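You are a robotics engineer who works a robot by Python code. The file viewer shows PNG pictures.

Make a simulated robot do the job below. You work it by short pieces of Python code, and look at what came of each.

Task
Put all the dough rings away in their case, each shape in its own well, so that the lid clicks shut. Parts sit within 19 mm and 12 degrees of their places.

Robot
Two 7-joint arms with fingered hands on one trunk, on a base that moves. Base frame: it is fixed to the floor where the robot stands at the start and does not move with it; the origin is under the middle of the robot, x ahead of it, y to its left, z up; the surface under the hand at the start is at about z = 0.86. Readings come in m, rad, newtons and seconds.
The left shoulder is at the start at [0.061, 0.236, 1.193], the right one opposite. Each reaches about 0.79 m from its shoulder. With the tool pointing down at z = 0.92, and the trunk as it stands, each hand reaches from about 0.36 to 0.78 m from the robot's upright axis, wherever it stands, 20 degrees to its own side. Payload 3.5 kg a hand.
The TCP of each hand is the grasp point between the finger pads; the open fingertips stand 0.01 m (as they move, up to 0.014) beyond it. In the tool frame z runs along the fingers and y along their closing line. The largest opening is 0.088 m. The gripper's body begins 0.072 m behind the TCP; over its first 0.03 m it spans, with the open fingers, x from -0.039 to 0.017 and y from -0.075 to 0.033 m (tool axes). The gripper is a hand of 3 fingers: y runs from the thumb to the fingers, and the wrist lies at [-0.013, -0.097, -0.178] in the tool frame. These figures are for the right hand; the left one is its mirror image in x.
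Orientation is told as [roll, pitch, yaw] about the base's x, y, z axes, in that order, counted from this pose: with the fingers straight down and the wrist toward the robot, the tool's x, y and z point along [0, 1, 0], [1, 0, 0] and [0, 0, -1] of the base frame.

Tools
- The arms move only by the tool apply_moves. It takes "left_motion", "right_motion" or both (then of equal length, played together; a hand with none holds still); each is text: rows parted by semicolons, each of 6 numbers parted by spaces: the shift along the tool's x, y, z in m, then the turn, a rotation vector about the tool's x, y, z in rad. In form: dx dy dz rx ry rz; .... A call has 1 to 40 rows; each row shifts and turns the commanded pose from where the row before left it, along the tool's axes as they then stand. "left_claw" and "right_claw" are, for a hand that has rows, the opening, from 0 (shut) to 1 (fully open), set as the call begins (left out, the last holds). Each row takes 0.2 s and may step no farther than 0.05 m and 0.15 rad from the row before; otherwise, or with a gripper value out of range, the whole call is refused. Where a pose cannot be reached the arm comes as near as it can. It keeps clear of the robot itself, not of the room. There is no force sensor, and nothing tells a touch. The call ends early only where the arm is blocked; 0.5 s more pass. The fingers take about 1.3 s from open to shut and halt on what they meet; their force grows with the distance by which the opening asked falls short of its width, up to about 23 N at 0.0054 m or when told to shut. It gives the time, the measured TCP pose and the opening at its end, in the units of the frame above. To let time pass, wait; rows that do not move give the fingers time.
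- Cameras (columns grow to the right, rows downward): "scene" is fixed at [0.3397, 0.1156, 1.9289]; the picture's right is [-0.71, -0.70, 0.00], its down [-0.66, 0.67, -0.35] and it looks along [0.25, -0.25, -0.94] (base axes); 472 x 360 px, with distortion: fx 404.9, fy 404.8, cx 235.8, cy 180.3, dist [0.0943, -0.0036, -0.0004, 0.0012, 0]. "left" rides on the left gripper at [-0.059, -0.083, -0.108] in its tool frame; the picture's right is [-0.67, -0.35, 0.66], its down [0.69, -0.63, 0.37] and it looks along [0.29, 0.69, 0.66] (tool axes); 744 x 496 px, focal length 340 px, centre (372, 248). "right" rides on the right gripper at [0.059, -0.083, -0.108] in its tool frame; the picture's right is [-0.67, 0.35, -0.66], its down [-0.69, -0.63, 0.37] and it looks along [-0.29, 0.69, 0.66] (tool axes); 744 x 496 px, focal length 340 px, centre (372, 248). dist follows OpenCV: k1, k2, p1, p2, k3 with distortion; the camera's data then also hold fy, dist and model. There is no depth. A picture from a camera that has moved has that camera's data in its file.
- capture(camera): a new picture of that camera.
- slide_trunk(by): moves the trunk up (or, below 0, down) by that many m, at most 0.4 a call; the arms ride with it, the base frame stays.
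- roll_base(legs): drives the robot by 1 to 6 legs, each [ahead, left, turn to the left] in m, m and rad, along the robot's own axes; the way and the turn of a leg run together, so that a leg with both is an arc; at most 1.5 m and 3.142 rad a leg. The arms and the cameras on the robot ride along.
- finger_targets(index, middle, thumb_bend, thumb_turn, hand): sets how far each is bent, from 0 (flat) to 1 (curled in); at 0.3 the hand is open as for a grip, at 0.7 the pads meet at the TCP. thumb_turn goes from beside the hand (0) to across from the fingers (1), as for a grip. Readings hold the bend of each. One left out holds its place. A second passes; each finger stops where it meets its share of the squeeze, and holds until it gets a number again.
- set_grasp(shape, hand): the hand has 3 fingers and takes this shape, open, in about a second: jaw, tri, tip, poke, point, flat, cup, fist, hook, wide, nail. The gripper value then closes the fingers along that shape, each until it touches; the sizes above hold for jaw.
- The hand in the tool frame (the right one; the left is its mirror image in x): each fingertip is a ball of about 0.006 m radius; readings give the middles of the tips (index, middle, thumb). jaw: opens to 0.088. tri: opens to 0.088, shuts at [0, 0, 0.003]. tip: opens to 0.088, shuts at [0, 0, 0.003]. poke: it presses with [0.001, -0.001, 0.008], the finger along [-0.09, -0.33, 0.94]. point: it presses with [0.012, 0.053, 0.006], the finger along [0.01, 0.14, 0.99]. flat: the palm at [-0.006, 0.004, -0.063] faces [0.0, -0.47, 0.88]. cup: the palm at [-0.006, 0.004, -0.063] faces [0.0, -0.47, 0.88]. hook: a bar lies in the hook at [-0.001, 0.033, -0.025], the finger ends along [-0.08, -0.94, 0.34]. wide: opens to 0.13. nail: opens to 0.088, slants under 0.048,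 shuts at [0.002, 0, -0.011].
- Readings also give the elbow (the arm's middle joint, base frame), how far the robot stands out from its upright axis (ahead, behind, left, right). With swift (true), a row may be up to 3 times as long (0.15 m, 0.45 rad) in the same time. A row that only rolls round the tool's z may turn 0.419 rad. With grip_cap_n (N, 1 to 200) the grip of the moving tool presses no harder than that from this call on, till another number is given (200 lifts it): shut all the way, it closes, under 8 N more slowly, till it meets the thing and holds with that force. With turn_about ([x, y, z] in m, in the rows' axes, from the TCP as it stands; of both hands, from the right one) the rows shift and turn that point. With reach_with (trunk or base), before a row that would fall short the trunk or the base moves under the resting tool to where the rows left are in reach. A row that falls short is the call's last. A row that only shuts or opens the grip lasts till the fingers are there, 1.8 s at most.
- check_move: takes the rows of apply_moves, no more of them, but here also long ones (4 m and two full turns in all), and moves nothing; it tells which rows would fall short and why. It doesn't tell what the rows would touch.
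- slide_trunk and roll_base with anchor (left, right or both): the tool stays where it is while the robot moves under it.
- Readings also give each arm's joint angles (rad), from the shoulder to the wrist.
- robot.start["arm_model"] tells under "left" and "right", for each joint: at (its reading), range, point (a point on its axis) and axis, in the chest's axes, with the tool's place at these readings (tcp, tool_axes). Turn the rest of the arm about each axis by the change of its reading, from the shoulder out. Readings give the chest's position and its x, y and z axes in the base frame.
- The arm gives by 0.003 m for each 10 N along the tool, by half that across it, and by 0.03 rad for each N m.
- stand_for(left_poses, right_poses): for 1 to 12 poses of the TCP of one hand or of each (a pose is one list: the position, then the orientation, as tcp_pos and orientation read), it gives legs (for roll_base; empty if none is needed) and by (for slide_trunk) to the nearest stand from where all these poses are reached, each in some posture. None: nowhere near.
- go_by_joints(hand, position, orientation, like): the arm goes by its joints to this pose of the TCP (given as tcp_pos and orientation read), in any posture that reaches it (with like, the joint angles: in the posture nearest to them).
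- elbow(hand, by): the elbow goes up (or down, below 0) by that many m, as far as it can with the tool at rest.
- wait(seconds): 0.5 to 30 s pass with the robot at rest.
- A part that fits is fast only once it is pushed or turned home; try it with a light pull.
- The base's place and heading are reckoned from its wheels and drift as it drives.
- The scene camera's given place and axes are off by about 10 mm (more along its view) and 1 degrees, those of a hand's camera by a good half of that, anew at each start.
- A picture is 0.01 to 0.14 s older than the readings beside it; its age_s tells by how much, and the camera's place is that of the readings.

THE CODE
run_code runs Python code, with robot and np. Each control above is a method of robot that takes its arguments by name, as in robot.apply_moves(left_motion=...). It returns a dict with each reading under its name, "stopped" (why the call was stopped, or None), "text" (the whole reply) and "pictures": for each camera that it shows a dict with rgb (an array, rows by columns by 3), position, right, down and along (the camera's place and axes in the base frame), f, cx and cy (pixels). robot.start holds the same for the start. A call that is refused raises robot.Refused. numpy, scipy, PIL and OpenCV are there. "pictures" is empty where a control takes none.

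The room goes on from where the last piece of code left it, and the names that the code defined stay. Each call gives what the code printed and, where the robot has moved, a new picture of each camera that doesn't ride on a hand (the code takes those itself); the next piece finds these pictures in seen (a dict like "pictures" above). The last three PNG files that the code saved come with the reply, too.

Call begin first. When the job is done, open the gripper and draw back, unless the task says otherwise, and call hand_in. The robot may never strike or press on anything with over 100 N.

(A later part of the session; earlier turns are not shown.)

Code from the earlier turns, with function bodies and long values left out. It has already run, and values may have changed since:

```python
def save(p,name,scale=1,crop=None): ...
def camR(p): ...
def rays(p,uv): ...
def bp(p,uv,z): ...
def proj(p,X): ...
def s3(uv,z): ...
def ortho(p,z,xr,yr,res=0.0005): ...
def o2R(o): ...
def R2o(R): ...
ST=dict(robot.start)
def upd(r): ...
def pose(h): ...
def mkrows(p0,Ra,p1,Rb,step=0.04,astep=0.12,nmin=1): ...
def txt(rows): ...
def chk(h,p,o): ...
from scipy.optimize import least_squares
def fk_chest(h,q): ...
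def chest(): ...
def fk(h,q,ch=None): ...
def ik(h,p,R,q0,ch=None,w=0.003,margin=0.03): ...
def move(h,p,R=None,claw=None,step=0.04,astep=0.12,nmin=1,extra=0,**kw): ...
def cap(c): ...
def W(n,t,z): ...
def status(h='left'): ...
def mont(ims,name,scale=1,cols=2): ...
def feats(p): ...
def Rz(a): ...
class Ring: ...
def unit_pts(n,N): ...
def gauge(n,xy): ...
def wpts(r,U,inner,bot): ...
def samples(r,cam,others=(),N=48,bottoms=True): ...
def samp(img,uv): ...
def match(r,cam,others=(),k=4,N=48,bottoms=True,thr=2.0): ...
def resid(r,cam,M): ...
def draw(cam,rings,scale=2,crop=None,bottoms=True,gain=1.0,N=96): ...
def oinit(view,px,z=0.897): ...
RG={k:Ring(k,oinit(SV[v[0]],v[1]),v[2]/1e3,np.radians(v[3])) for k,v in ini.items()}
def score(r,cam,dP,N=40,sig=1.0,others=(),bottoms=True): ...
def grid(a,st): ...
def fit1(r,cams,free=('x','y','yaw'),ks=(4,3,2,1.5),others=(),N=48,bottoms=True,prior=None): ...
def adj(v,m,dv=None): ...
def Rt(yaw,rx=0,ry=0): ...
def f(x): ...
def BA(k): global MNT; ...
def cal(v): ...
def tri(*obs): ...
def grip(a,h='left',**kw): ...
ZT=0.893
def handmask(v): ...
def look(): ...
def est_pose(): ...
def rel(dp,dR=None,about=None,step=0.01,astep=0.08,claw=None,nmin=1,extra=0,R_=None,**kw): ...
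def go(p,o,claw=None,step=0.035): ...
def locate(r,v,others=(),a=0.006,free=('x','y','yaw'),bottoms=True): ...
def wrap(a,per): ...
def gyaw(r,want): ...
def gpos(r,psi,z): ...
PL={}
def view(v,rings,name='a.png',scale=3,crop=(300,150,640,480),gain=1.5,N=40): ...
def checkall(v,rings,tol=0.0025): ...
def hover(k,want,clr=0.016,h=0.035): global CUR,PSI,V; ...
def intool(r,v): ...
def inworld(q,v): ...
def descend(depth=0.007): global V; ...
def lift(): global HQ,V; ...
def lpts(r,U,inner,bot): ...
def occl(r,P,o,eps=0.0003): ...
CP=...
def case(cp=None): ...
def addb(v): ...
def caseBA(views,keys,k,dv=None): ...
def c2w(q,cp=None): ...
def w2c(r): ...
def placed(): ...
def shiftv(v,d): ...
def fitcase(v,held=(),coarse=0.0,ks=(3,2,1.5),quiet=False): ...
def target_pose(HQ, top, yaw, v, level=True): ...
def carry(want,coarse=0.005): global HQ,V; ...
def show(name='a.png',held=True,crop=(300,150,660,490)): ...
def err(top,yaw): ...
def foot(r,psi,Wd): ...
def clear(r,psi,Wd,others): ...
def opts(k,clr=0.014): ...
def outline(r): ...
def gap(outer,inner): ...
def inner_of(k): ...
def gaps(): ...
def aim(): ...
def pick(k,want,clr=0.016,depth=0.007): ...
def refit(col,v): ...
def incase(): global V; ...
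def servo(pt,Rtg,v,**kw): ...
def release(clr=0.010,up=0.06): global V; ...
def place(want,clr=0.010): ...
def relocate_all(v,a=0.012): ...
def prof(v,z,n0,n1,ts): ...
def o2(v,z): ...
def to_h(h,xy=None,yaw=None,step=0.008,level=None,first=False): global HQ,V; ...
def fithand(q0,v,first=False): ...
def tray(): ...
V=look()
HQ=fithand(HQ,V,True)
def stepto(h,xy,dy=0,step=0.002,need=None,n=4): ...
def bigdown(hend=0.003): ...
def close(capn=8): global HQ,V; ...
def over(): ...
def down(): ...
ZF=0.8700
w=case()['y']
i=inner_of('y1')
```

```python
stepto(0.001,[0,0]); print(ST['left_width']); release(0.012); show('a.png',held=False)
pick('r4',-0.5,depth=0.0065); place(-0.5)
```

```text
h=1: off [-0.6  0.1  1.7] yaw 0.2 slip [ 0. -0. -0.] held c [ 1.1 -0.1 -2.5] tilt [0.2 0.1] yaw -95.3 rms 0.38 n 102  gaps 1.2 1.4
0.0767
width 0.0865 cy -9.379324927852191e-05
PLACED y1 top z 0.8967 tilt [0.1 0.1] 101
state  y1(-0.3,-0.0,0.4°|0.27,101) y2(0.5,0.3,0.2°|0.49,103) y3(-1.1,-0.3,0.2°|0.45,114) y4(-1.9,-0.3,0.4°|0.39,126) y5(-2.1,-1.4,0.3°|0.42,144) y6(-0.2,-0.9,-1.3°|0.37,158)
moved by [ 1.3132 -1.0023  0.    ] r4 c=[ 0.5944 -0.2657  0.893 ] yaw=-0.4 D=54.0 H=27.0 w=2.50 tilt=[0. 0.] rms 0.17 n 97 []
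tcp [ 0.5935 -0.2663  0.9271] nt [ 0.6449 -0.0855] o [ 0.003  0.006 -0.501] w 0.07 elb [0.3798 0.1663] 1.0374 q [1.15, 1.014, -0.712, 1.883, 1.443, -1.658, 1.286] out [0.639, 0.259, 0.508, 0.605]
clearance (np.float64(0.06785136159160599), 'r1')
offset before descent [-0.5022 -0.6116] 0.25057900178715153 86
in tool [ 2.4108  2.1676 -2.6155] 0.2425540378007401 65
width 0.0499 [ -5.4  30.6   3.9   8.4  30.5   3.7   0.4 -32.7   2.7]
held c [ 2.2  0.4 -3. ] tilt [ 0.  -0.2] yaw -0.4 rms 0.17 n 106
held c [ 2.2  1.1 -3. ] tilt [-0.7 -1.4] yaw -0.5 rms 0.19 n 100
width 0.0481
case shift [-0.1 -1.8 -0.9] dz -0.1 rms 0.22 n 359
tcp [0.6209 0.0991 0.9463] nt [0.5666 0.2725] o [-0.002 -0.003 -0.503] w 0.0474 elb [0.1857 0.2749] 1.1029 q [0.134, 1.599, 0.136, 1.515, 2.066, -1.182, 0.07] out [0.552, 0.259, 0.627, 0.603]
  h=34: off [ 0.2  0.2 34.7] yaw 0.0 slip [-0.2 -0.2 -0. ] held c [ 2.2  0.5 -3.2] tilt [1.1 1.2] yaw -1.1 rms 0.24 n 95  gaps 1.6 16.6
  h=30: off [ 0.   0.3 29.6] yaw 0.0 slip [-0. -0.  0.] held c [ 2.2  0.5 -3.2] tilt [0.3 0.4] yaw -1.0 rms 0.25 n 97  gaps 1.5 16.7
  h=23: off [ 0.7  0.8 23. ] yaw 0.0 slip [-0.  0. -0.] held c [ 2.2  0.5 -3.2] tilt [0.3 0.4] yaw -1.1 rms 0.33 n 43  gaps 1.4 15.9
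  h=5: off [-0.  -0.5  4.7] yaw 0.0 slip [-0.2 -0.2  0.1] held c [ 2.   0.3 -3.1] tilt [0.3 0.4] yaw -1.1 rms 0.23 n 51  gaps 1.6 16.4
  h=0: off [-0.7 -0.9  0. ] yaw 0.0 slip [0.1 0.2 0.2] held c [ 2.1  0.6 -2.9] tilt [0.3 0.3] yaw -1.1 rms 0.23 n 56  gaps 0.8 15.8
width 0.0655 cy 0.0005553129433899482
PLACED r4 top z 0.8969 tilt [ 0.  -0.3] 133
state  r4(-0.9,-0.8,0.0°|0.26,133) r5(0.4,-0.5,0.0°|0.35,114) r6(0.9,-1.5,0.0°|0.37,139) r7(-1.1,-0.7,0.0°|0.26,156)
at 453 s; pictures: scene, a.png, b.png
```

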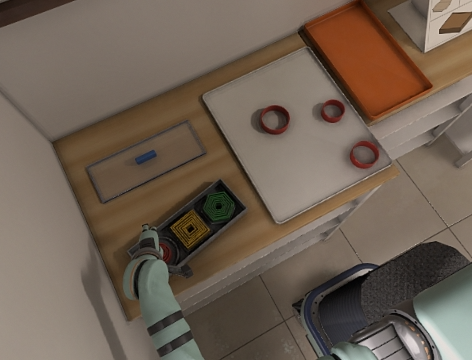

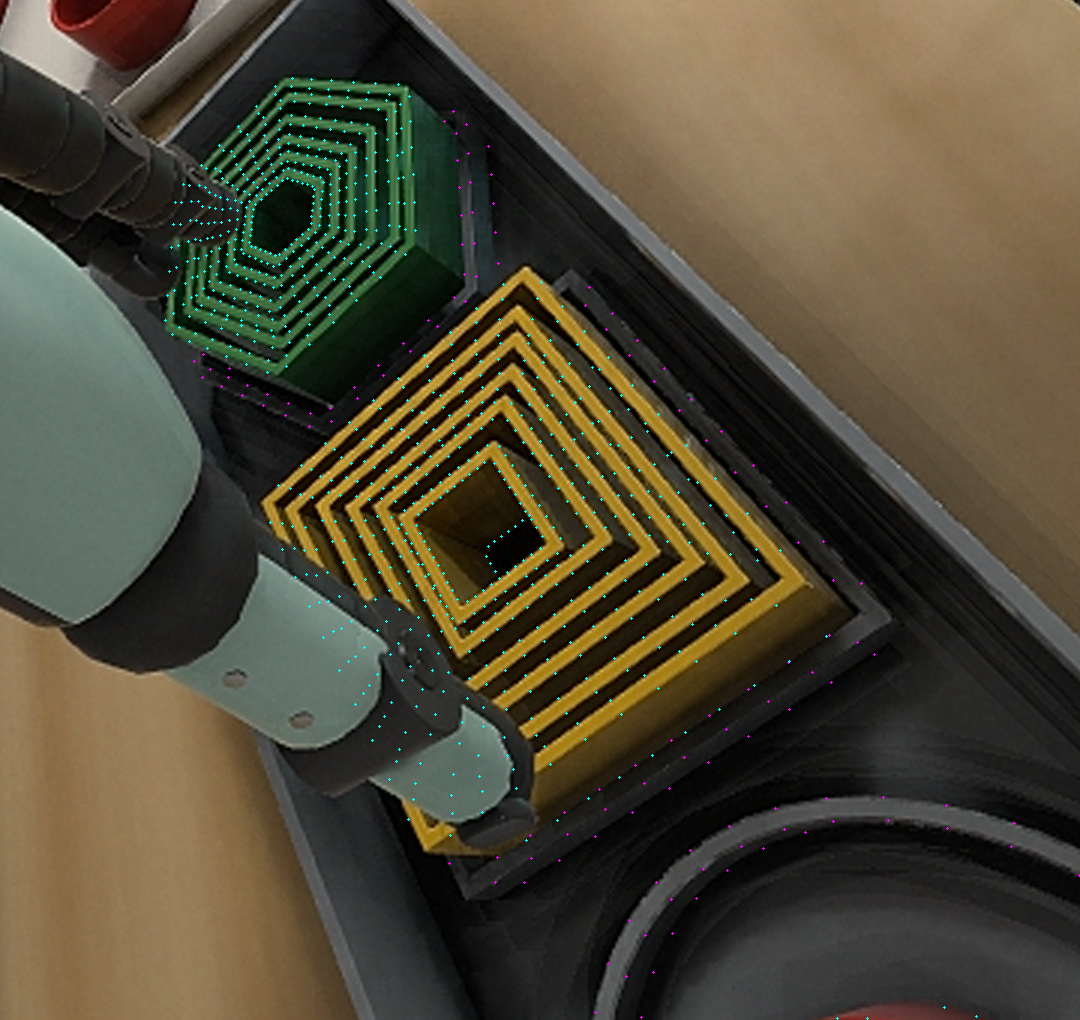

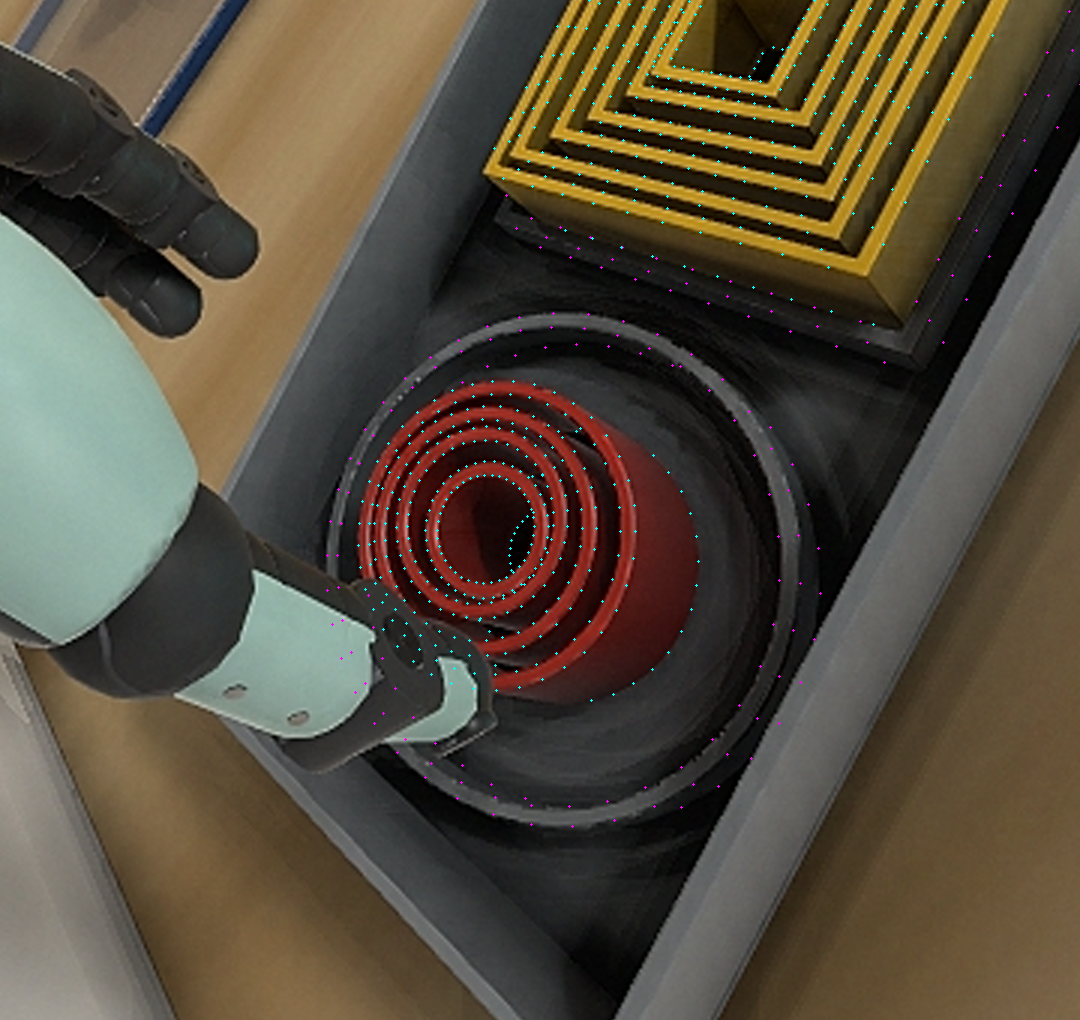

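```python
pick('r3',-0.5,depth=0.0065); place(0.7)
```

```text
moved by [ 0.6114 -0.0952  0.    ] r3 c=[ 0.569  -0.5417  0.893 ] yaw=-0.4 D=64.0 H=27.0 w=2.50 tilt=[0. 0.] rms 0.24 n 94 []
tcp [ 0.5691 -0.5417  0.9309] nt [ 0.7002 -0.3563] o [-0.007 -0.005 -0.506] w 0.0803 elb [ 0.4578 -0.0795] 1.06 q [1.595, 0.248, -0.942, 1.115, 1.225, -1.627, 1.391] out [0.7, 0.259, 0.302, 0.606]
clearance (np.float64(0.06833010416480924), 'r2')
offset before descent [-0.2822 -0.101 ] 0.286202952495688 82
in tool [ 1.4339  0.3341 -3.5325] 0.2959354696645126 61
width 0.0596 [ -4.6  34.4   3.5   9.1  35.    3.6   0.  -38.4   2.1]
held c [ 1.2 -0.9 -3.4] tilt [-0.3 -0.6] yaw -0.4 rms 0.18 n 112
held c [ 1.2 -0.2 -3.2] tilt [0.7 0.6] yaw -0.4 rms 0.19 n 100
width 0.0579
Traceback (most recent call last):
  File "code53", line 1, in <module>
    pick('r3',-0.5,depth=0.0065); place(0.7)
                                  ~~~~~^^^^^
  File "code33", line 31, in place
    carry(want); ok=over()
    ~~~~~^^^^^^
  File "code26", line 39, in carry
    Rg=o2R([0,0,psi2]); p=w.c-Rg@HQ.c; p[2]=0.965; go(p,Rg)
                                                   ~~^^^^^^
  File "code21", line 32, in go
    if r['stopped'] or np.linalg.norm(e)>0.006: raise Exception('go failed %s %s'%(e,r['text'][-400:]))
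                                                ^^^^^^^^^^^^^^^^^^^^^^^^^^^^^^^^^^^^^^^^^^^^^^^^^^^^^^^
Exception: go failed [ 0.005  -0.0012 -0.0052] .244, 2.704, -2.705, 1.766]
right_elbow: [-0.0294, -0.822, 1.0462]
left joints allow a turn about the tool's z of: [2.443, -0.873]
trunk travel left (down, up): [-0.18, 0.275]
robot x, y, heading: [-0.0133, -0.2709, -0.299]
stands out: [0.538, 0.259, 0.601, 0.604]
chest position: [0.0199, -0.2808, 1.0972]
chest axes: [[0.9347, -0.2916, -0.2031], [0.2978, 0.9546, -0.0002], [0.194, -0.0603, 0.9791]]
at 469 s; pictures: scene
```

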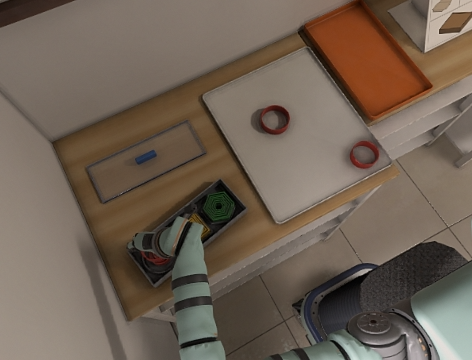

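```python
def go(p,o,claw=None,step=0.035):
    p0,Ra=pose('left'); R=o2R(o) if np.ndim(o)==1 else o
    rows=mkrows(p0,Ra,np.array(p,float),R,step,0.12); t=robot.check_move(left_motion=txt(rows))['text']
    if not t.startswith('every'): raise Exception(t)
    a={'left_motion':txt(rows)}
    if claw is not None: a['left_claw']=float(claw)
    r=upd(robot.apply_moves(**a)); e=pose('left')[0]-p
    if r['stopped'] or np.linalg.norm(e)>0.012: raise Exception('go failed %s %s'%(e,r['text'][-400:]))
    return r
V=look(); place(0.7)
```

```text
case shift [ 0.7 -0.3 -1.6] dz -0.5 rms 0.38 n 215
tcp [0.6212 0.0981 0.9467] nt [0.5672 0.2716] o [ 0.002 -0.005  0.701] w 0.0578 elb [0.2259 0.2645] 1.1571 q [0.84, 1.775, -0.696, 1.794, 1.576, -1.574, 1.916] out [0.532, 0.259, 0.599, 0.604]
  h=34: off [-2.1  0.6 34.1] yaw 0.0 slip [0.  0.2 0.2] held c [ 1.1 -0.4 -3.3] tilt [0.1 0.3] yaw 68.1 rms 0.18 n 109  gaps 0.7 9.8
  h=30: off [-0.4  0.9 29.8] yaw 0.0 slip [-0.2 -0.1 -0.1] held c [ 0.9 -0.4 -3.4] tilt [ 0.9 -1.6] yaw 68.2 rms 0.14 n 112  gaps 0.8 11.0
  h=30: off [-0.6 -0.4 29.7] yaw 0.0 slip [-0.   0.1  0. ] held c [ 0.9 -0.4 -3.3] tilt [ 0.2 -0. ] yaw 68.1 rms 0.17 n 112  gaps 2.0 11.3
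  h=23: off [-1.6 -0.4 24.1] yaw 0.0 slip [-0. -0.  0.] held c [ 0.9 -0.4 -3.3] tilt [ 0.1 -0. ] yaw 68.2 rms 0.14 n 61  gaps 1.7 10.3
  h=5: off [0.2 0.9 4.8] yaw 0.0 slip [0.  0.2 0.2] held c [ 0.9 -0.2 -3.1] tilt [ 0.3 -0.1] yaw 68.2 rms 0.20 n 64  gaps 0.5 11.0
  h=0: off [-0.  -0.5  1.3] yaw 0.0 slip [-0.6 -0.2 -0.1] held c [ 0.3 -0.4 -3.2] tilt [ 0.1 -0.1] yaw 68.2 rms 0.15 n 67  gaps 1.5 11.4
width 0.0744 cy -0.00040818091424929423
PLACED r3 top z 0.8964 tilt [0.1 0.1] 130
state  r3(-0.6,-1.2,0.0°|0.28,130) r4(-1.1,-0.5,0.0°|0.31,113) r5(0.3,-0.2,0.0°|0.34,138) r6(0.8,-1.2,0.0°|0.40,146) r7(-1.2,-0.4,0.0°|0.39,156)
at 479 s; pictures: scene, b.png
```

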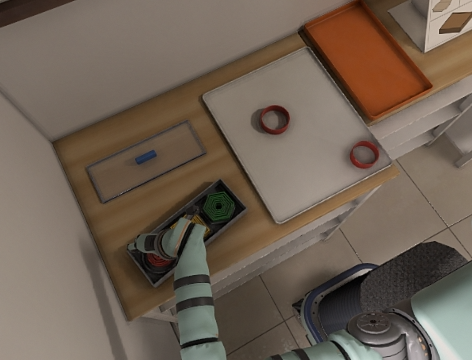

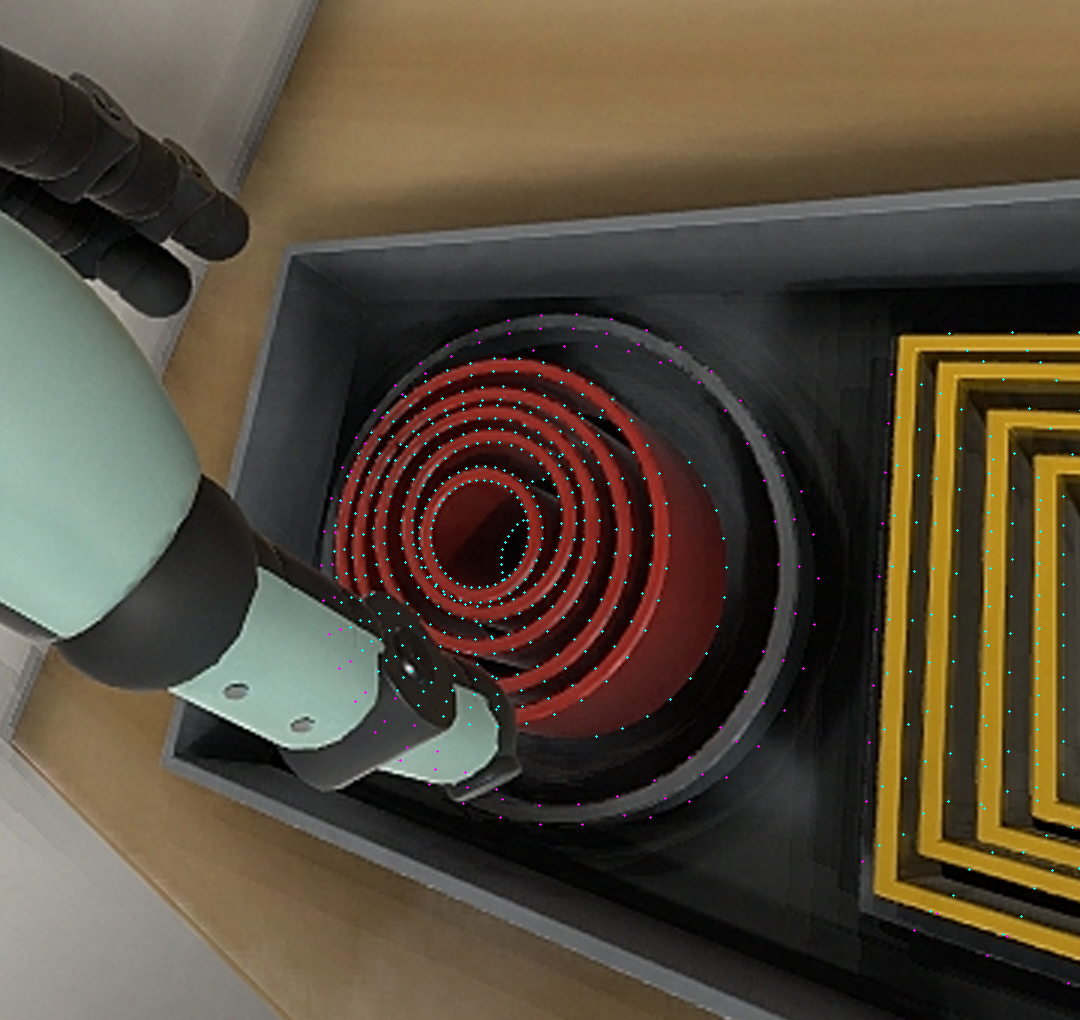

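```python
pick('r2',-0.6,clr=0.0135,depth=0.006); place(0.7,0.011)
```

```text
moved by [ 0.9578 -0.0269  0.    ] r2 c=[ 0.4155 -0.493   0.893 ] yaw=-0.4 D=74.0 H=27.0 w=2.50 tilt=[0. 0.] rms 0.26 n 87 []
tcp [ 0.4154 -0.4955  0.9276] nt [ 0.5397 -0.356 ] o [ 0.001  0.006 -0.598] w 0.0877 elb [ 0.4518 -0.0385] 1.0302 q [1.473, 0.354, -1.005, 1.833, 1.436, -2.103, 1.965] out [0.54, 0.259, 0.309, 0.606]
clearance (np.float64(0.18898674545533414), 'r1')
offset before descent [ 1.5187 -0.0874] 0.25932279834003386 86
in tool [-0.678  -1.0327 -2.8265] 0.2654340993469202 68
width 0.0675 [ -5.2  39.8   3.    8.5  40.4   3.5  -0.1 -41.    1.9]
held c [ 0.   0.7 -2.4] tilt [ 0.5 -0.6] yaw -0.3 rms 0.18 n 126
held c [ 0.3  0.5 -2.4] tilt [ 0.4 -0.9] yaw -0.4 rms 0.19 n 116
width 0.0675
case shift [-0.3  0.2 -0.7] dz 0.2 rms 0.43 n 191
tcp [0.6215 0.0973 0.9456] nt [0.5677 0.271 ] o [0.001 0.003 0.706] w 0.0673 elb [0.2273 0.2654] 1.1499 q [0.768, 1.738, -0.604, 1.773, 1.58, -1.614, 1.915] out [0.534, 0.259, 0.602, 0.604]
Traceback (most recent call last):
  File "code33", line 31, in place
    carry(want); ok=over()
                    ~~~~^^
  File "code48", line 8, in over
    xy,dy=aim(); xy=xy*1.3; to_h(0.034,xy,dy,step=0.008); print('  gaps %.1f %.1f'%gaps())
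                            ~~~~^^^^^^^^^^^^^^^^^^^^^^^^
  File "code37", line 10, in to_h
    V=look(); old=HQ; HQ=fithand(HQ,V); V=fitcase(V,[inworld(HQ,V)],quiet=True); w=case()[CUR[0]]
                                          ~~~~~~~^^^^^^^^^^^^^^^^^^^^^^^^^^^^^^
  File "code26", line 26, in fitcase
    if rms>0.5 or len(s.fun)<40: raise Exception('case fit poor')
                                 ^^^^^^^^^^^^^^^^^^^^^^^^^^^^^^^^
Exception: case fit poor
at 496 s; pictures: scene
```

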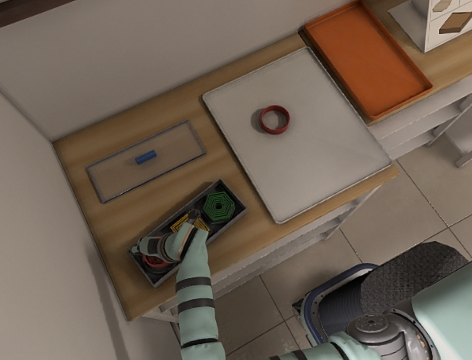

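```python
def fitcase(v,held=(),coarse=0.0,ks=(3,2,1.5),quiet=False):
    addb(v); old=np.array([CP['x'],CP['y'],CP['yaw']])
    LM=[k for k in PL if k[1] in '12' and k[0]!='r']
    def models(cp=None):
        d=case(cp); d.update({k:c2w(PL[k],cp) for k in LM}); return d
    if coarse:
        cs=case(); G=grid(coarse,0.001); oth=[cs['b']]+placed()+list(held)
        tot=sum(score(r,v,G,N=60,sig=1.2,others=oth,bottoms=False)[0] for r in cs.values()); d=G[tot.argmax()]; CP['x']+=d[0]; CP['y']+=d[1]; ks=(4,)+tuple(ks)
    dz=0.
    for k in ks:
        cs=models(); oth=[cs['b']]+placed()+list(held); c=shiftv(v,np.array([0,0,dz]))
        Ms=[(nm,match(r,c,oth,k,N=60 if nm!='b' else 240,bottoms=False)) for nm,r in cs.items() if k<3.5 or nm not in LM]; Ms=[m for m in Ms if m[1] is not None]
        x0=np.array([CP['x'],CP['y'],CP['yaw'],dz])
        def f(x):
            cp=dict(CP); cp.update(x=x[0],y=x[1],yaw=x[2]); cs=models(cp); c=shiftv(v,np.array([0,0,x[3]]))
            return np.concatenate([resid(cs[nm],c,M)*(0.5 if nm in LM else 1) for nm,M in Ms]+[[x[3]/0.0006*0.5,(x[2]-old[2])/0.005*0.5]])
        s=least_squares(f,x0,loss='soft_l1',f_scale=0.3,x_scale=0.001,max_nfev=20); CP.update(x=s.x[0],y=s.x[1],yaw=s.x[2]); dz=s.x[3]
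    rms=1.48*np.median(np.abs(s.fun)); d=(s.x[:3]-old)*1e3
    if not quiet or rms>0.5: print('case shift %s dz %.1f rms %.2f n %d'%(d.round(1),dz*1e3,rms,len(s.fun)))
    if rms>0.8 or len(s.fun)<40: raise Exception('case fit poor')
    return shiftv(v,np.array([0,0,dz]))
V=look(); HQ=fithand(HQ,V); V=fitcase(V,[inworld(HQ,V)],0.003); print(HQ.info,gaps(),err(case()['r'].c,0))
view(V,list(case().values())+placed()+[inworld(HQ,V)],'a.png',crop=(300,120,744,496),gain=1.9,N=60)
```

```text
case shift [-0.1  0.3 -1.2] dz -0.1 rms 0.53 n 314
held c [ 0.7  0.4 -2.3] tilt [-0.1  0.1] yaw 74.4 rms 0.15 n 110 (np.float64(1.4908755390077508), np.float64(6.552970677884261)) (array([-0.0794, -0.368 , 32.7263]), 0)
at 496 s; pictures: a.png
```

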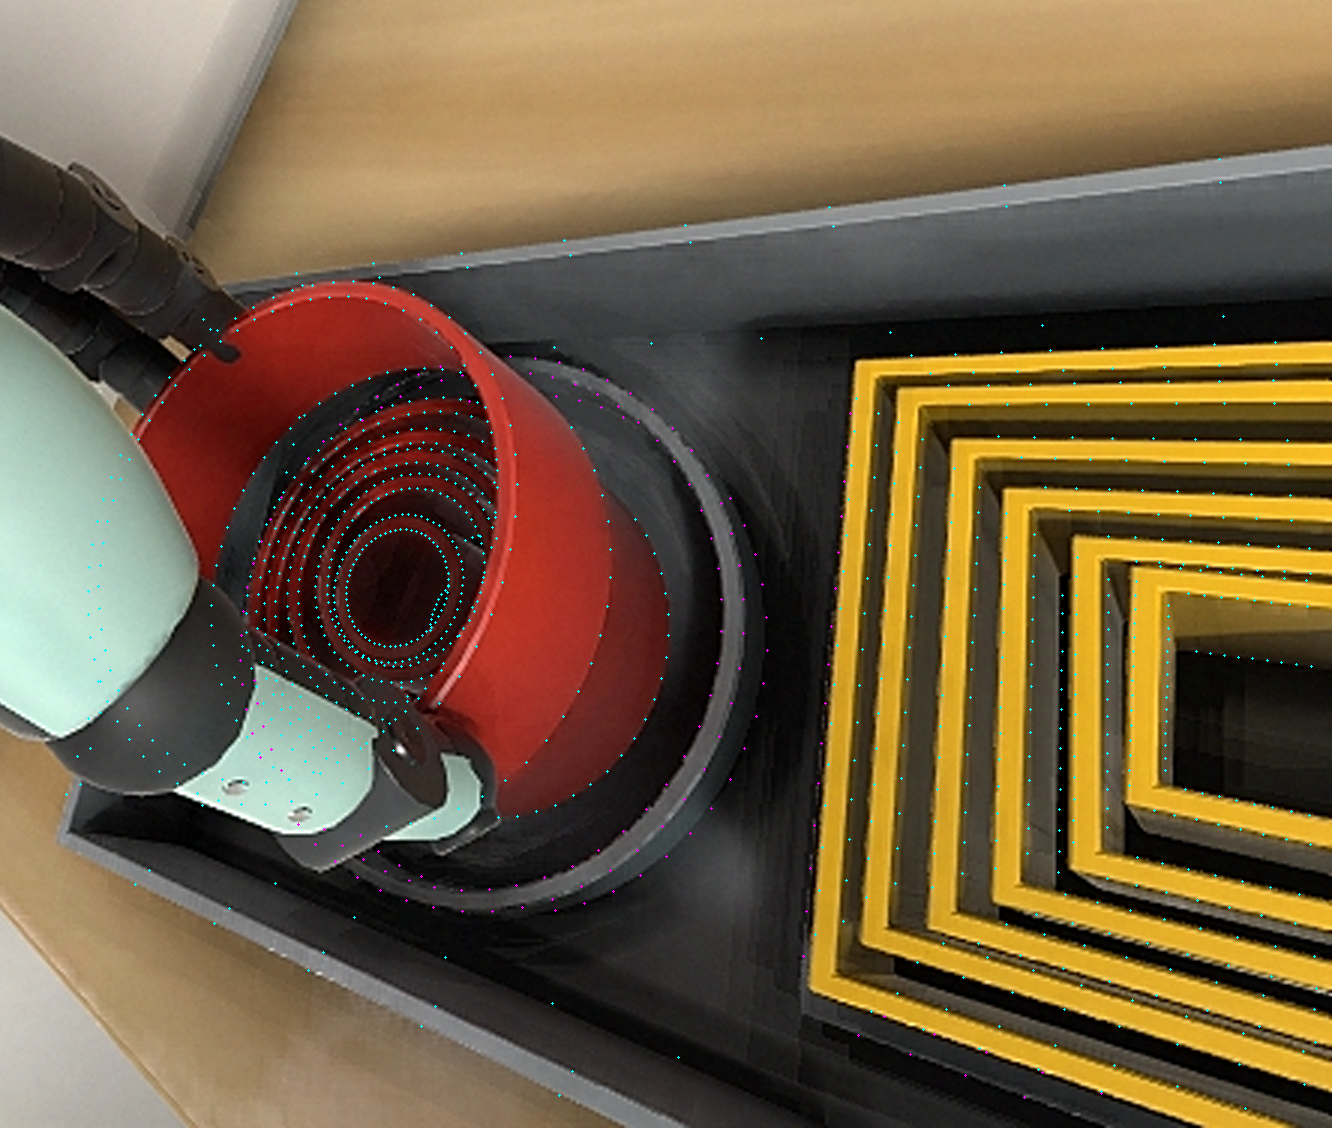

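```python
if over() and down(): release(0.011); show('b.png',held=False)
else: show('b.png')
```

```text
h=34: off [ 0.4 -1.3 34.6] yaw 0.0 slip [0. 0. 0.] held c [ 0.7  0.5 -2.2] tilt [-0.2 -0. ] yaw 74.3 rms 0.14 n 109  gaps 1.4 5.6
  h=30: off [-0.7 -0.4 30.4] yaw 0.0 slip [-0.  0. -0.] held c [ 0.6  0.5 -2.2] tilt [ 0.3 -0.3] yaw 74.3 rms 0.15 n 109  gaps 1.7 6.2
  h=23: off [ 0.5 -0.9 22.8] yaw 0.0 slip [-0.   0.  -0.3] held c [ 0.6  0.5 -2.5] tilt [-0.6 -0.1] yaw 74.4 rms 0.21 n 62  gaps 1.3 5.9
  h=5: off [-0.1 -1.1  3.8] yaw 0.0 slip [ 0.  -0.2 -0.2] held c [ 0.7  0.3 -2.7] tilt [-0.9 -0.1] yaw 74.3 rms 0.23 n 69  gaps 1.9 5.8
  h=0: off [ 0.4 -0.1  1.2] yaw 0.0 slip [-0.  -0.1 -0. ] held c [ 0.6  0.2 -2.7] tilt [-1.   0.1] yaw 74.3 rms 0.22 n 72  gaps 1.0 6.5
width 0.0858 cy 0.00023802474062599197
PLACED r2 top z 0.8962 tilt [ 0.  -0.2] 129
state  r2(-0.2,-0.6,0.0°|0.31,129) r3(-0.6,-1.4,0.0°|0.25,112) r4(-1.0,-0.6,0.0°|0.27,124) r5(0.4,-0.3,0.0°|0.29,146) r6(0.9,-1.3,0.0°|0.42,145) r7(-1.1,-0.5,0.0°|0.29,155)
at 505 s; pictures: scene, b.png
```

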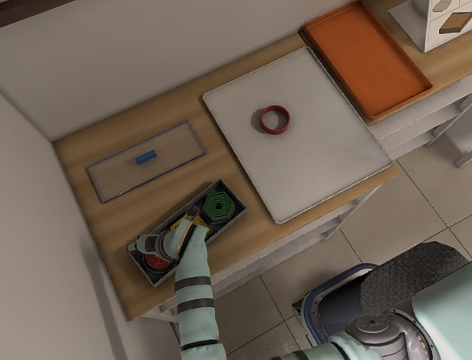

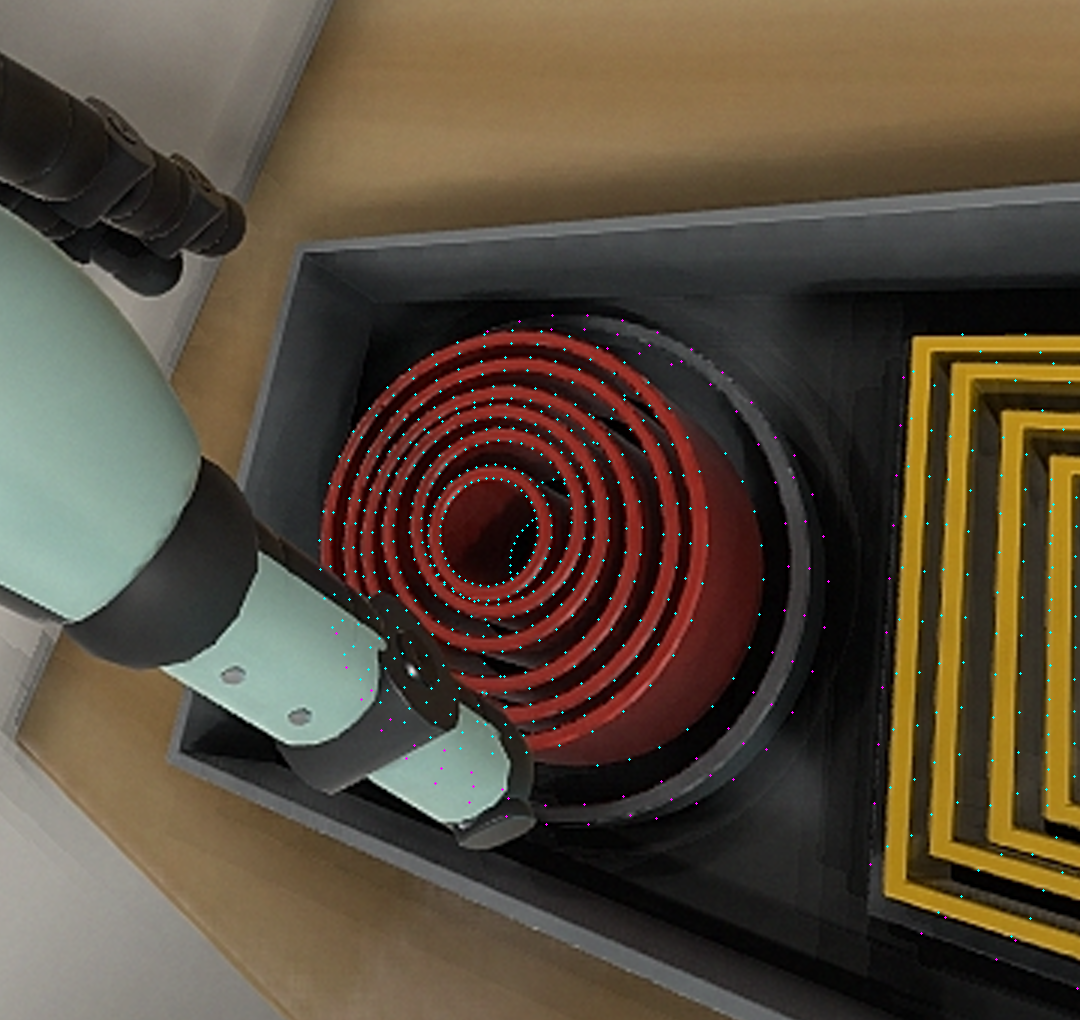

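```python
go(W(0.60,0.2,0.99),[0,0,0.3]); go(W(0.72,-0.16,0.99),[0,0,-0.3])
upd(robot.set_grasp(shape='wide',hand='left')); print(ST['left_width'],np.array(ST['left_fingertips']).ravel()*1e3)
HW=[]
for a in (0.9,0.8,0.75,0.7,0.65,0.6,0.55):
    grip(a); print(a,ST['left_width'],np.array(ST['left_fingertips']).ravel()*1e3,ST['left_bend'])
    if a in (0.8,0.65): HW.append(look())
mont([np.clip(c['rgb']*1.5,0,255).astype(np.uint8) for c in HW],'m1.png')
```

```text
0.1275 [ -4.3  70.4 -11.8   8.8  68.5  -9.1  -0.3 -69.6 -11.6]
0.9 0.1181 [ -6.   58.8  -4.1   8.8  62.5  -4.8   0.4 -62.1  -6. ] [0.24, 0.22, 0.0, 1.0]
0.8 0.1045 [ -4.7  57.9  -2.5   8.7  58.   -0.4   0.  -59.   -2.7] [0.25, 0.25, 0.0, 1.0]
0.75 0.0987 [ -4.7  54.4   0.2   9.   55.3   0.7  -0.1 -54.5  -1.4] [0.27, 0.27, 0.09, 0.99]
0.7 0.0908 [ -5.5  50.9   1.6   8.3  51.    2.9  -0.4 -52.5   1.9] [0.3, 0.29, 0.26, 0.97]
0.65 0.0836 [ -5.8  47.2   2.9   8.8  48.8   3.7   0.2 -48.3   1.8] [0.32, 0.31, 0.32, 0.97]
0.6 0.0791 [ -5.   44.    3.9   8.6  44.5   2.8  -0.4 -45.9   2.8] [0.34, 0.35, 0.34, 0.98]
0.55 0.0724 [ -5.1  42.3   4.1   9.5  42.2   3.3   0.6 -41.3   2.4] [0.37, 0.38, 0.37, 0.98]
at 517 s; pictures: scene, m1.png
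```

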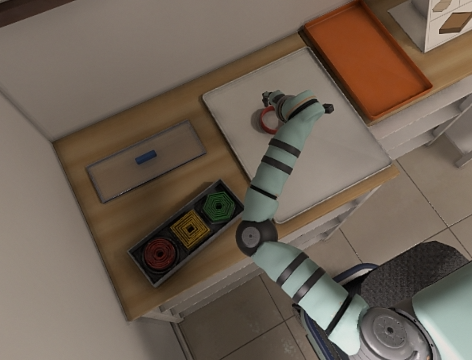

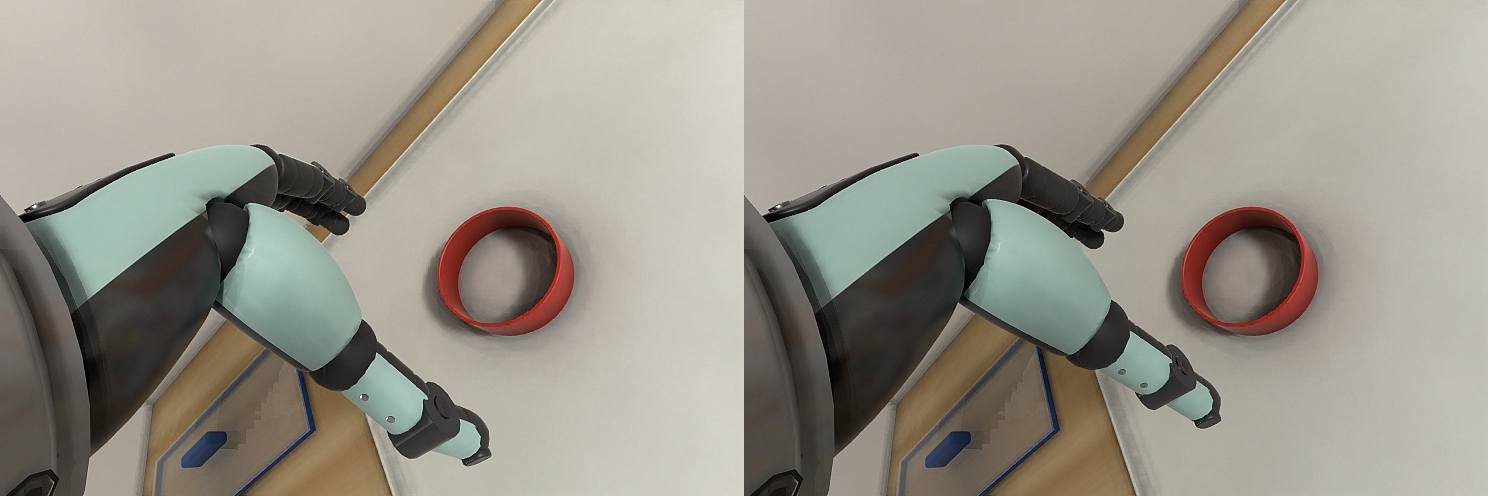

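```python
def hover(k,want,clr=0.016,h=0.035):
    global CUR,PSI,V
    CUR=k; r=RG[k]; PSI=gyaw(r,want); p0,_=pose('left')
    if p0[2]<0.95: go(np.r_[p0[:2],0.96],pose('left')[1])
    go(gpos(r,PSI,0.96),[0,0,PSI],claw=min(1,(r.D+clr)/0.13))
    go(gpos(r,PSI,ZT+h),[0,0,PSI],step=0.02)
    V=look(); q=locate(r,V,tray()); print('moved by',(q.c-r.c)*1e3,q,'rms %.2f n %d'%(q.rms,q.n_))
    if q.n_<40 or q.rms>0.5: view(V,tray()); raise Exception('ring not found')
    RG[k]=q; PSI=gyaw(q,PSI); status()
hover('r1',-0.3); descend(0.0065); close(); lift(); view(V,[inworld(HQ,V)],'a.png',crop=(250,130,660,490))
```

```text
moved by [-0.0632 -0.1809  0.    ] r1 c=[ 0.6725 -0.4023  0.893 ] yaw=-0.4 D=84.0 H=27.0 w=2.50 tilt=[0. 0.] rms 0.27 n 89
tcp [ 0.6717 -0.4035  0.928 ] nt [ 0.759  -0.1946] o [ 0.001 -0.001 -0.295] w 0.1003 elb [0.4552 0.0165] 1.0507 q [1.478, 0.539, -0.873, 1.19, 1.244, -1.627, 1.347] out [0.759, 0.259, 0.36, 0.605]
offset before descent [0.6788 0.505 ] 0.23073720658932886 79
in tool [ 1.0985  1.1703 -2.4584] 0.22078046892332817 71
width 0.0796 [ -5.1  44.1   2.6   8.4  43.8   2.8  -0.5 -48.4   1.9]
held c [ 1.8 -0.6 -2.3] tilt [-0.5 -0.1] yaw -0.5 rms 0.19 n 143
held c [ 2.1 -1.3 -1.8] tilt [-1.1  1. ] yaw -0.5 rms 0.23 n 143
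width 0.0797
at 524 s; pictures: scene, a.png
```

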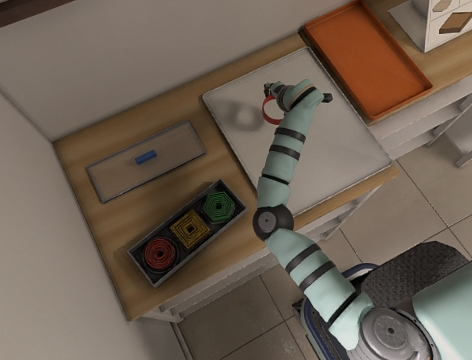

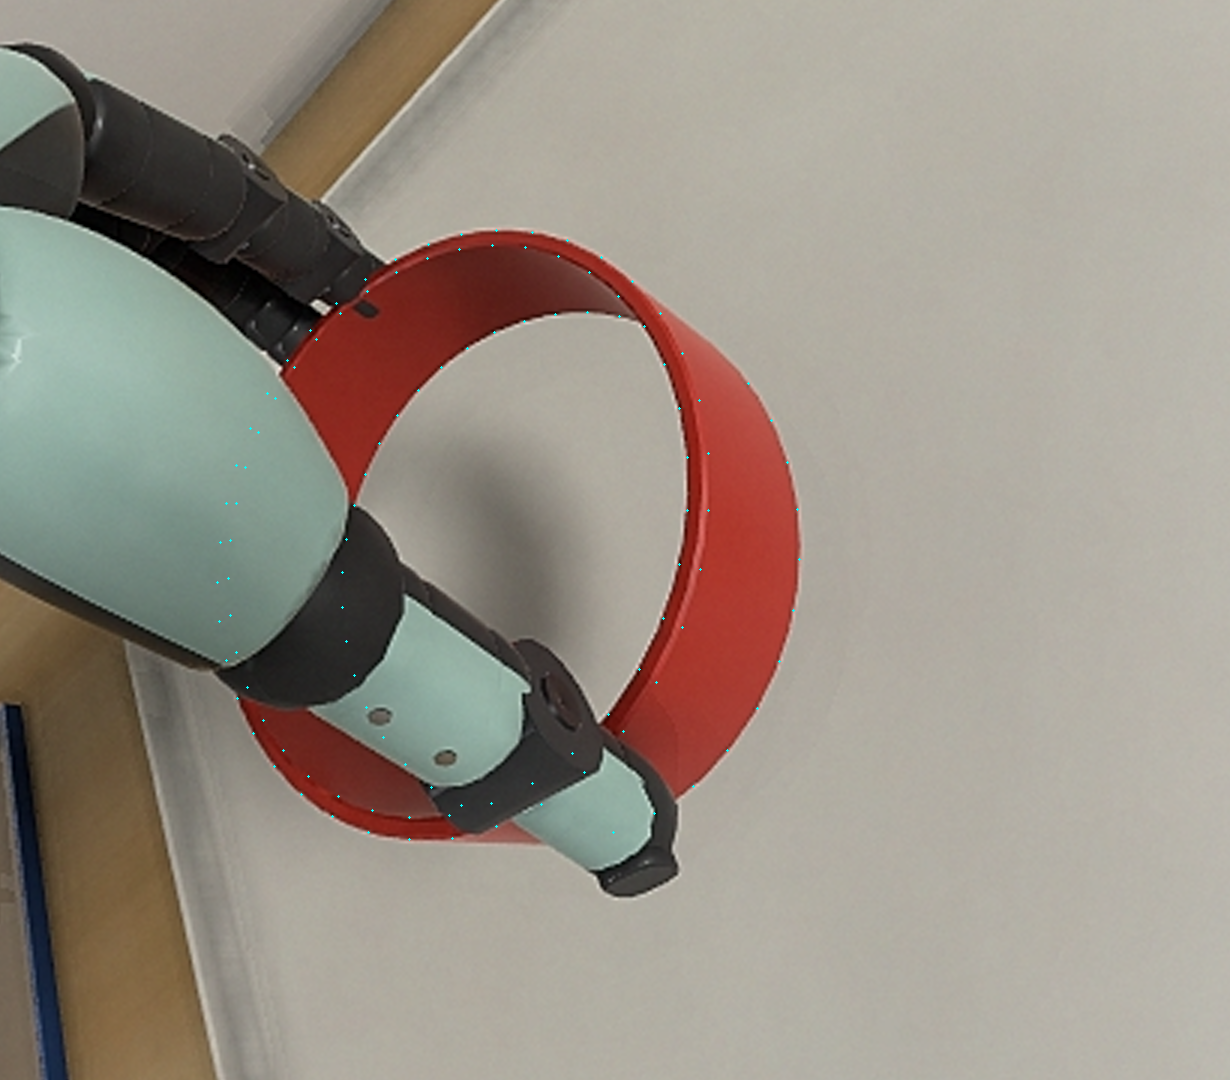

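```python
carry(0.7); w=case()['r']; i=inner_of('r1'); to_h(0.034,(i.c-w.c)[:2]*0.85,0); print(gaps())
bigdown(0.0015); show('a.png')
```

```text
case shift [ 0.3 -0.2  0.8] dz 0.0 rms 0.41 n 292
tcp [0.6231 0.0954 0.9435] nt [0.5698 0.2696] o [ 0.005 -0.001  0.699] w 0.0786 elb [0.2253 0.264 ] 1.1468 q [0.764, 1.73, -0.602, 1.777, 1.566, -1.614, 1.918] out [0.535, 0.259, 0.601, 0.604]
  h=34: off [-1.5 -1.5 34. ] yaw 0.0 slip [-0.   0.1  0. ] held c [ 2.3 -1.2 -1.3] tilt [0.2 0.1] yaw 56.9 rms 0.20 n 139(np.float64(0.9461434992391673), np.float64(-0.1677489149447403))
case shift [ 0.4 -0.6  1.4] dz -0.5 rms 0.50 n 295
  h=30: off [-0.  -0.5 29.7] yaw 0.0 slip [ 0.  0. -0.] held c [ 2.3 -1.2 -1.3] tilt [0.2 0.1] yaw 57.0 rms 0.20 n 145  gaps 2.3 1.5
  h=23: off [ 0.  -0.3 23.8] yaw 0.0 slip [-0. -0. -0.] held c [ 2.3 -1.2 -1.3] tilt [0.2 0.2] yaw 57.0 rms 0.19 n 98  gaps 2.1 1.6
  h=12: off [ 0.2  0.2 12.3] yaw 0.0 slip [0. 0. 0.] held c [ 2.3 -1.2 -1.3] tilt [0.2 0.2] yaw 57.0 rms 0.17 n 101  gaps 1.6 1.6
  h=7: off [ 0.5 -1.7  6.1] yaw 0.0 slip [ 0.3 -0.1  0.3] held c [ 2.5 -1.3 -1. ] tilt [-1.   1.8] yaw 57.0 rms 0.19 n 102  gaps 1.2 0.2
  h=2: off [ 0.1 -0.2  1.5] yaw 0.0 slip [-0. -0.  0.] held c [ 2.5 -1.3 -1. ] tilt [-1.   1.9] yaw 56.9 rms 0.23 n 104  gaps 2.0 1.7
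at 535 s; pictures: scene, a.png
```

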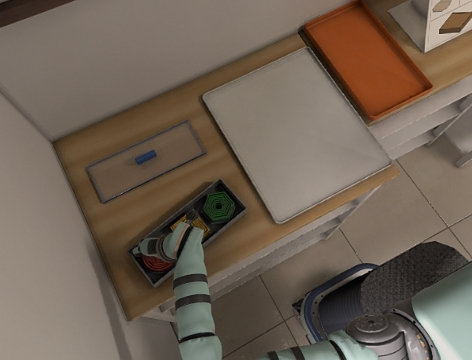

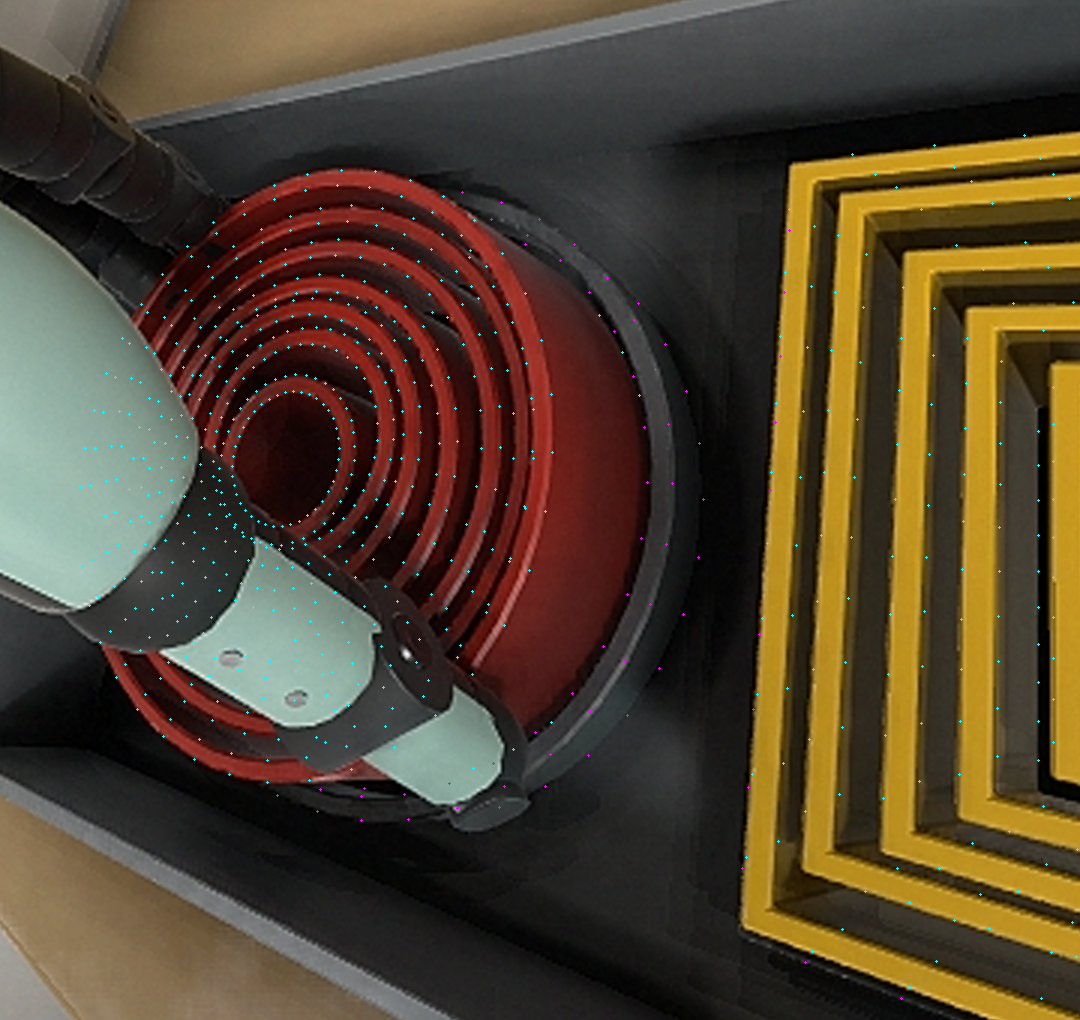

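```python
r=inworld(HQ,V); grip(0.095/0.13); print(ST['left_width'])
rel([0,0,0.018],step=0.006); rel([0,0,0.045],step=0.03)
r.R=Rz(r.yaw); r.c[2]=ZF+0.027; PL['r1']=w2c(r)
go(W(0.59,0.27,1.03),[0,0,-0.1]); upd(robot.set_grasp(shape='jaw',hand='left')); grip(0.3)
V=look(); V=fitcase(V,coarse=0.003); A1=V
go(W(0.60,0.14,1.04),[0,0,0.1]); V=look(); V=fitcase(V,coarse=0.003); A2=V
for k in sorted(PL):
    v=A1 if k[0]=='r' else A2; oth=[case()['b']]+placed(); w=case()[k[0]]
    q=fit1(c2w(PL[k]),[v],('x','y','z','tx','ty','yaw'),ks=(2.5,2,1.5),others=oth,N=96)
    print(k,'off',((q.c-w.c)[:2]*1e3).round(1),'top %.4f'%q.c[2],'tilt',np.degrees(q.R[:2,2]).round(1),'yaw %.1f'%(np.degrees(wrap(q.yaw-w.yaw,2*np.pi/q.n)) if q.n else 0),'rms %.2f n %d'%(q.rms,q.n_))
save(np.clip(A1['rgb']*1.6,0,255).astype(np.uint8),'a.png',3,(330,100,744,496)); save(np.clip(A2['rgb']*1.6,0,255).astype(np.uint8),'b.png',3,(300,100,744,496))
```

```text
0.0958
case shift [-0.  -0.4  1.8] dz 0.1 rms 0.19 n 539
case shift [-0.3 -1.  -1.8] dz -0.6 rms 0.30 n 948
g1 off [-1.1 -0.7] top 0.8968 tilt [0. 0.] yaw 0.6 rms 0.23 n 194
g2 off [-2.2 -0.2] top 0.8966 tilt [ 0.1 -0. ] yaw 0.3 rms 0.30 n 193
g3 off [-0.8  0.2] top 0.8965 tilt [-0.1  0.3] yaw -0.1 rms 0.30 n 193
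g4 off [-0.2  0.2] top 0.8965 tilt [-0.1  0.5] yaw -1.0 rms 0.24 n 193
g5 off [-0.7 -0. ] top 0.8965 tilt [0.2 0.4] yaw -1.5 rms 0.25 n 192
g6 off [-0.7 -0.2] top 0.8954 tilt [-0.2  0.4] yaw -4.8 rms 0.17 n 203
r1 off [0.4 0.7] top 0.8962 tilt [-0.1 -0.2] yaw 0.0 rms 0.16 n 204
r2 off [0.2 0.4] top 0.8962 tilt [-0. -0.] yaw 0.0 rms 0.21 n 192
r3 off [-0.2 -0.3] top 0.8961 tilt [-0.1 -0.2] yaw 0.0 rms 0.27 n 192
r4 off [-0.6  0.4] top 0.8961 tilt [-0.4 -0. ] yaw 0.0 rms 0.27 n 193
r5 off [0.8 0.7] top 0.8961 tilt [ 0.4 -0.3] yaw 0.0 rms 0.31 n 194
r6 off [ 1.4 -0.1] top 0.8955 tilt [-1.   0.5] yaw 0.0 rms 0.29 n 194
r7 off [0.  1.1] top 0.8934 tilt [-0.4 -0.4] yaw 0.0 rms 0.22 n 219
y1 off [-0.1  0.7] top 0.8961 tilt [-0.6 -0.5] yaw 0.4 rms 0.13 n 184
y2 off [0.6 0.8] top 0.8968 tilt [0.1 0.1] yaw 0.2 rms 0.12 n 173
y3 off [-0.9  0.4] top 0.8963 tilt [ 0.1 -0.1] yaw 0.2 rms 0.15 n 185
y4 off [-1.6  0.3] top 0.8963 tilt [0.2 0. ] yaw 0.4 rms 0.12 n 191
y5 off [-2.  -0.7] top 0.8965 tilt [-0.1  0.1] yaw 0.2 rms 0.15 n 192
y6 off [0.4 0.3] top 0.8947 tilt [ 0.1 -0.1] yaw -1.2 rms 0.08 n 212
at 544 s; pictures: scene, a.png, b.png
```

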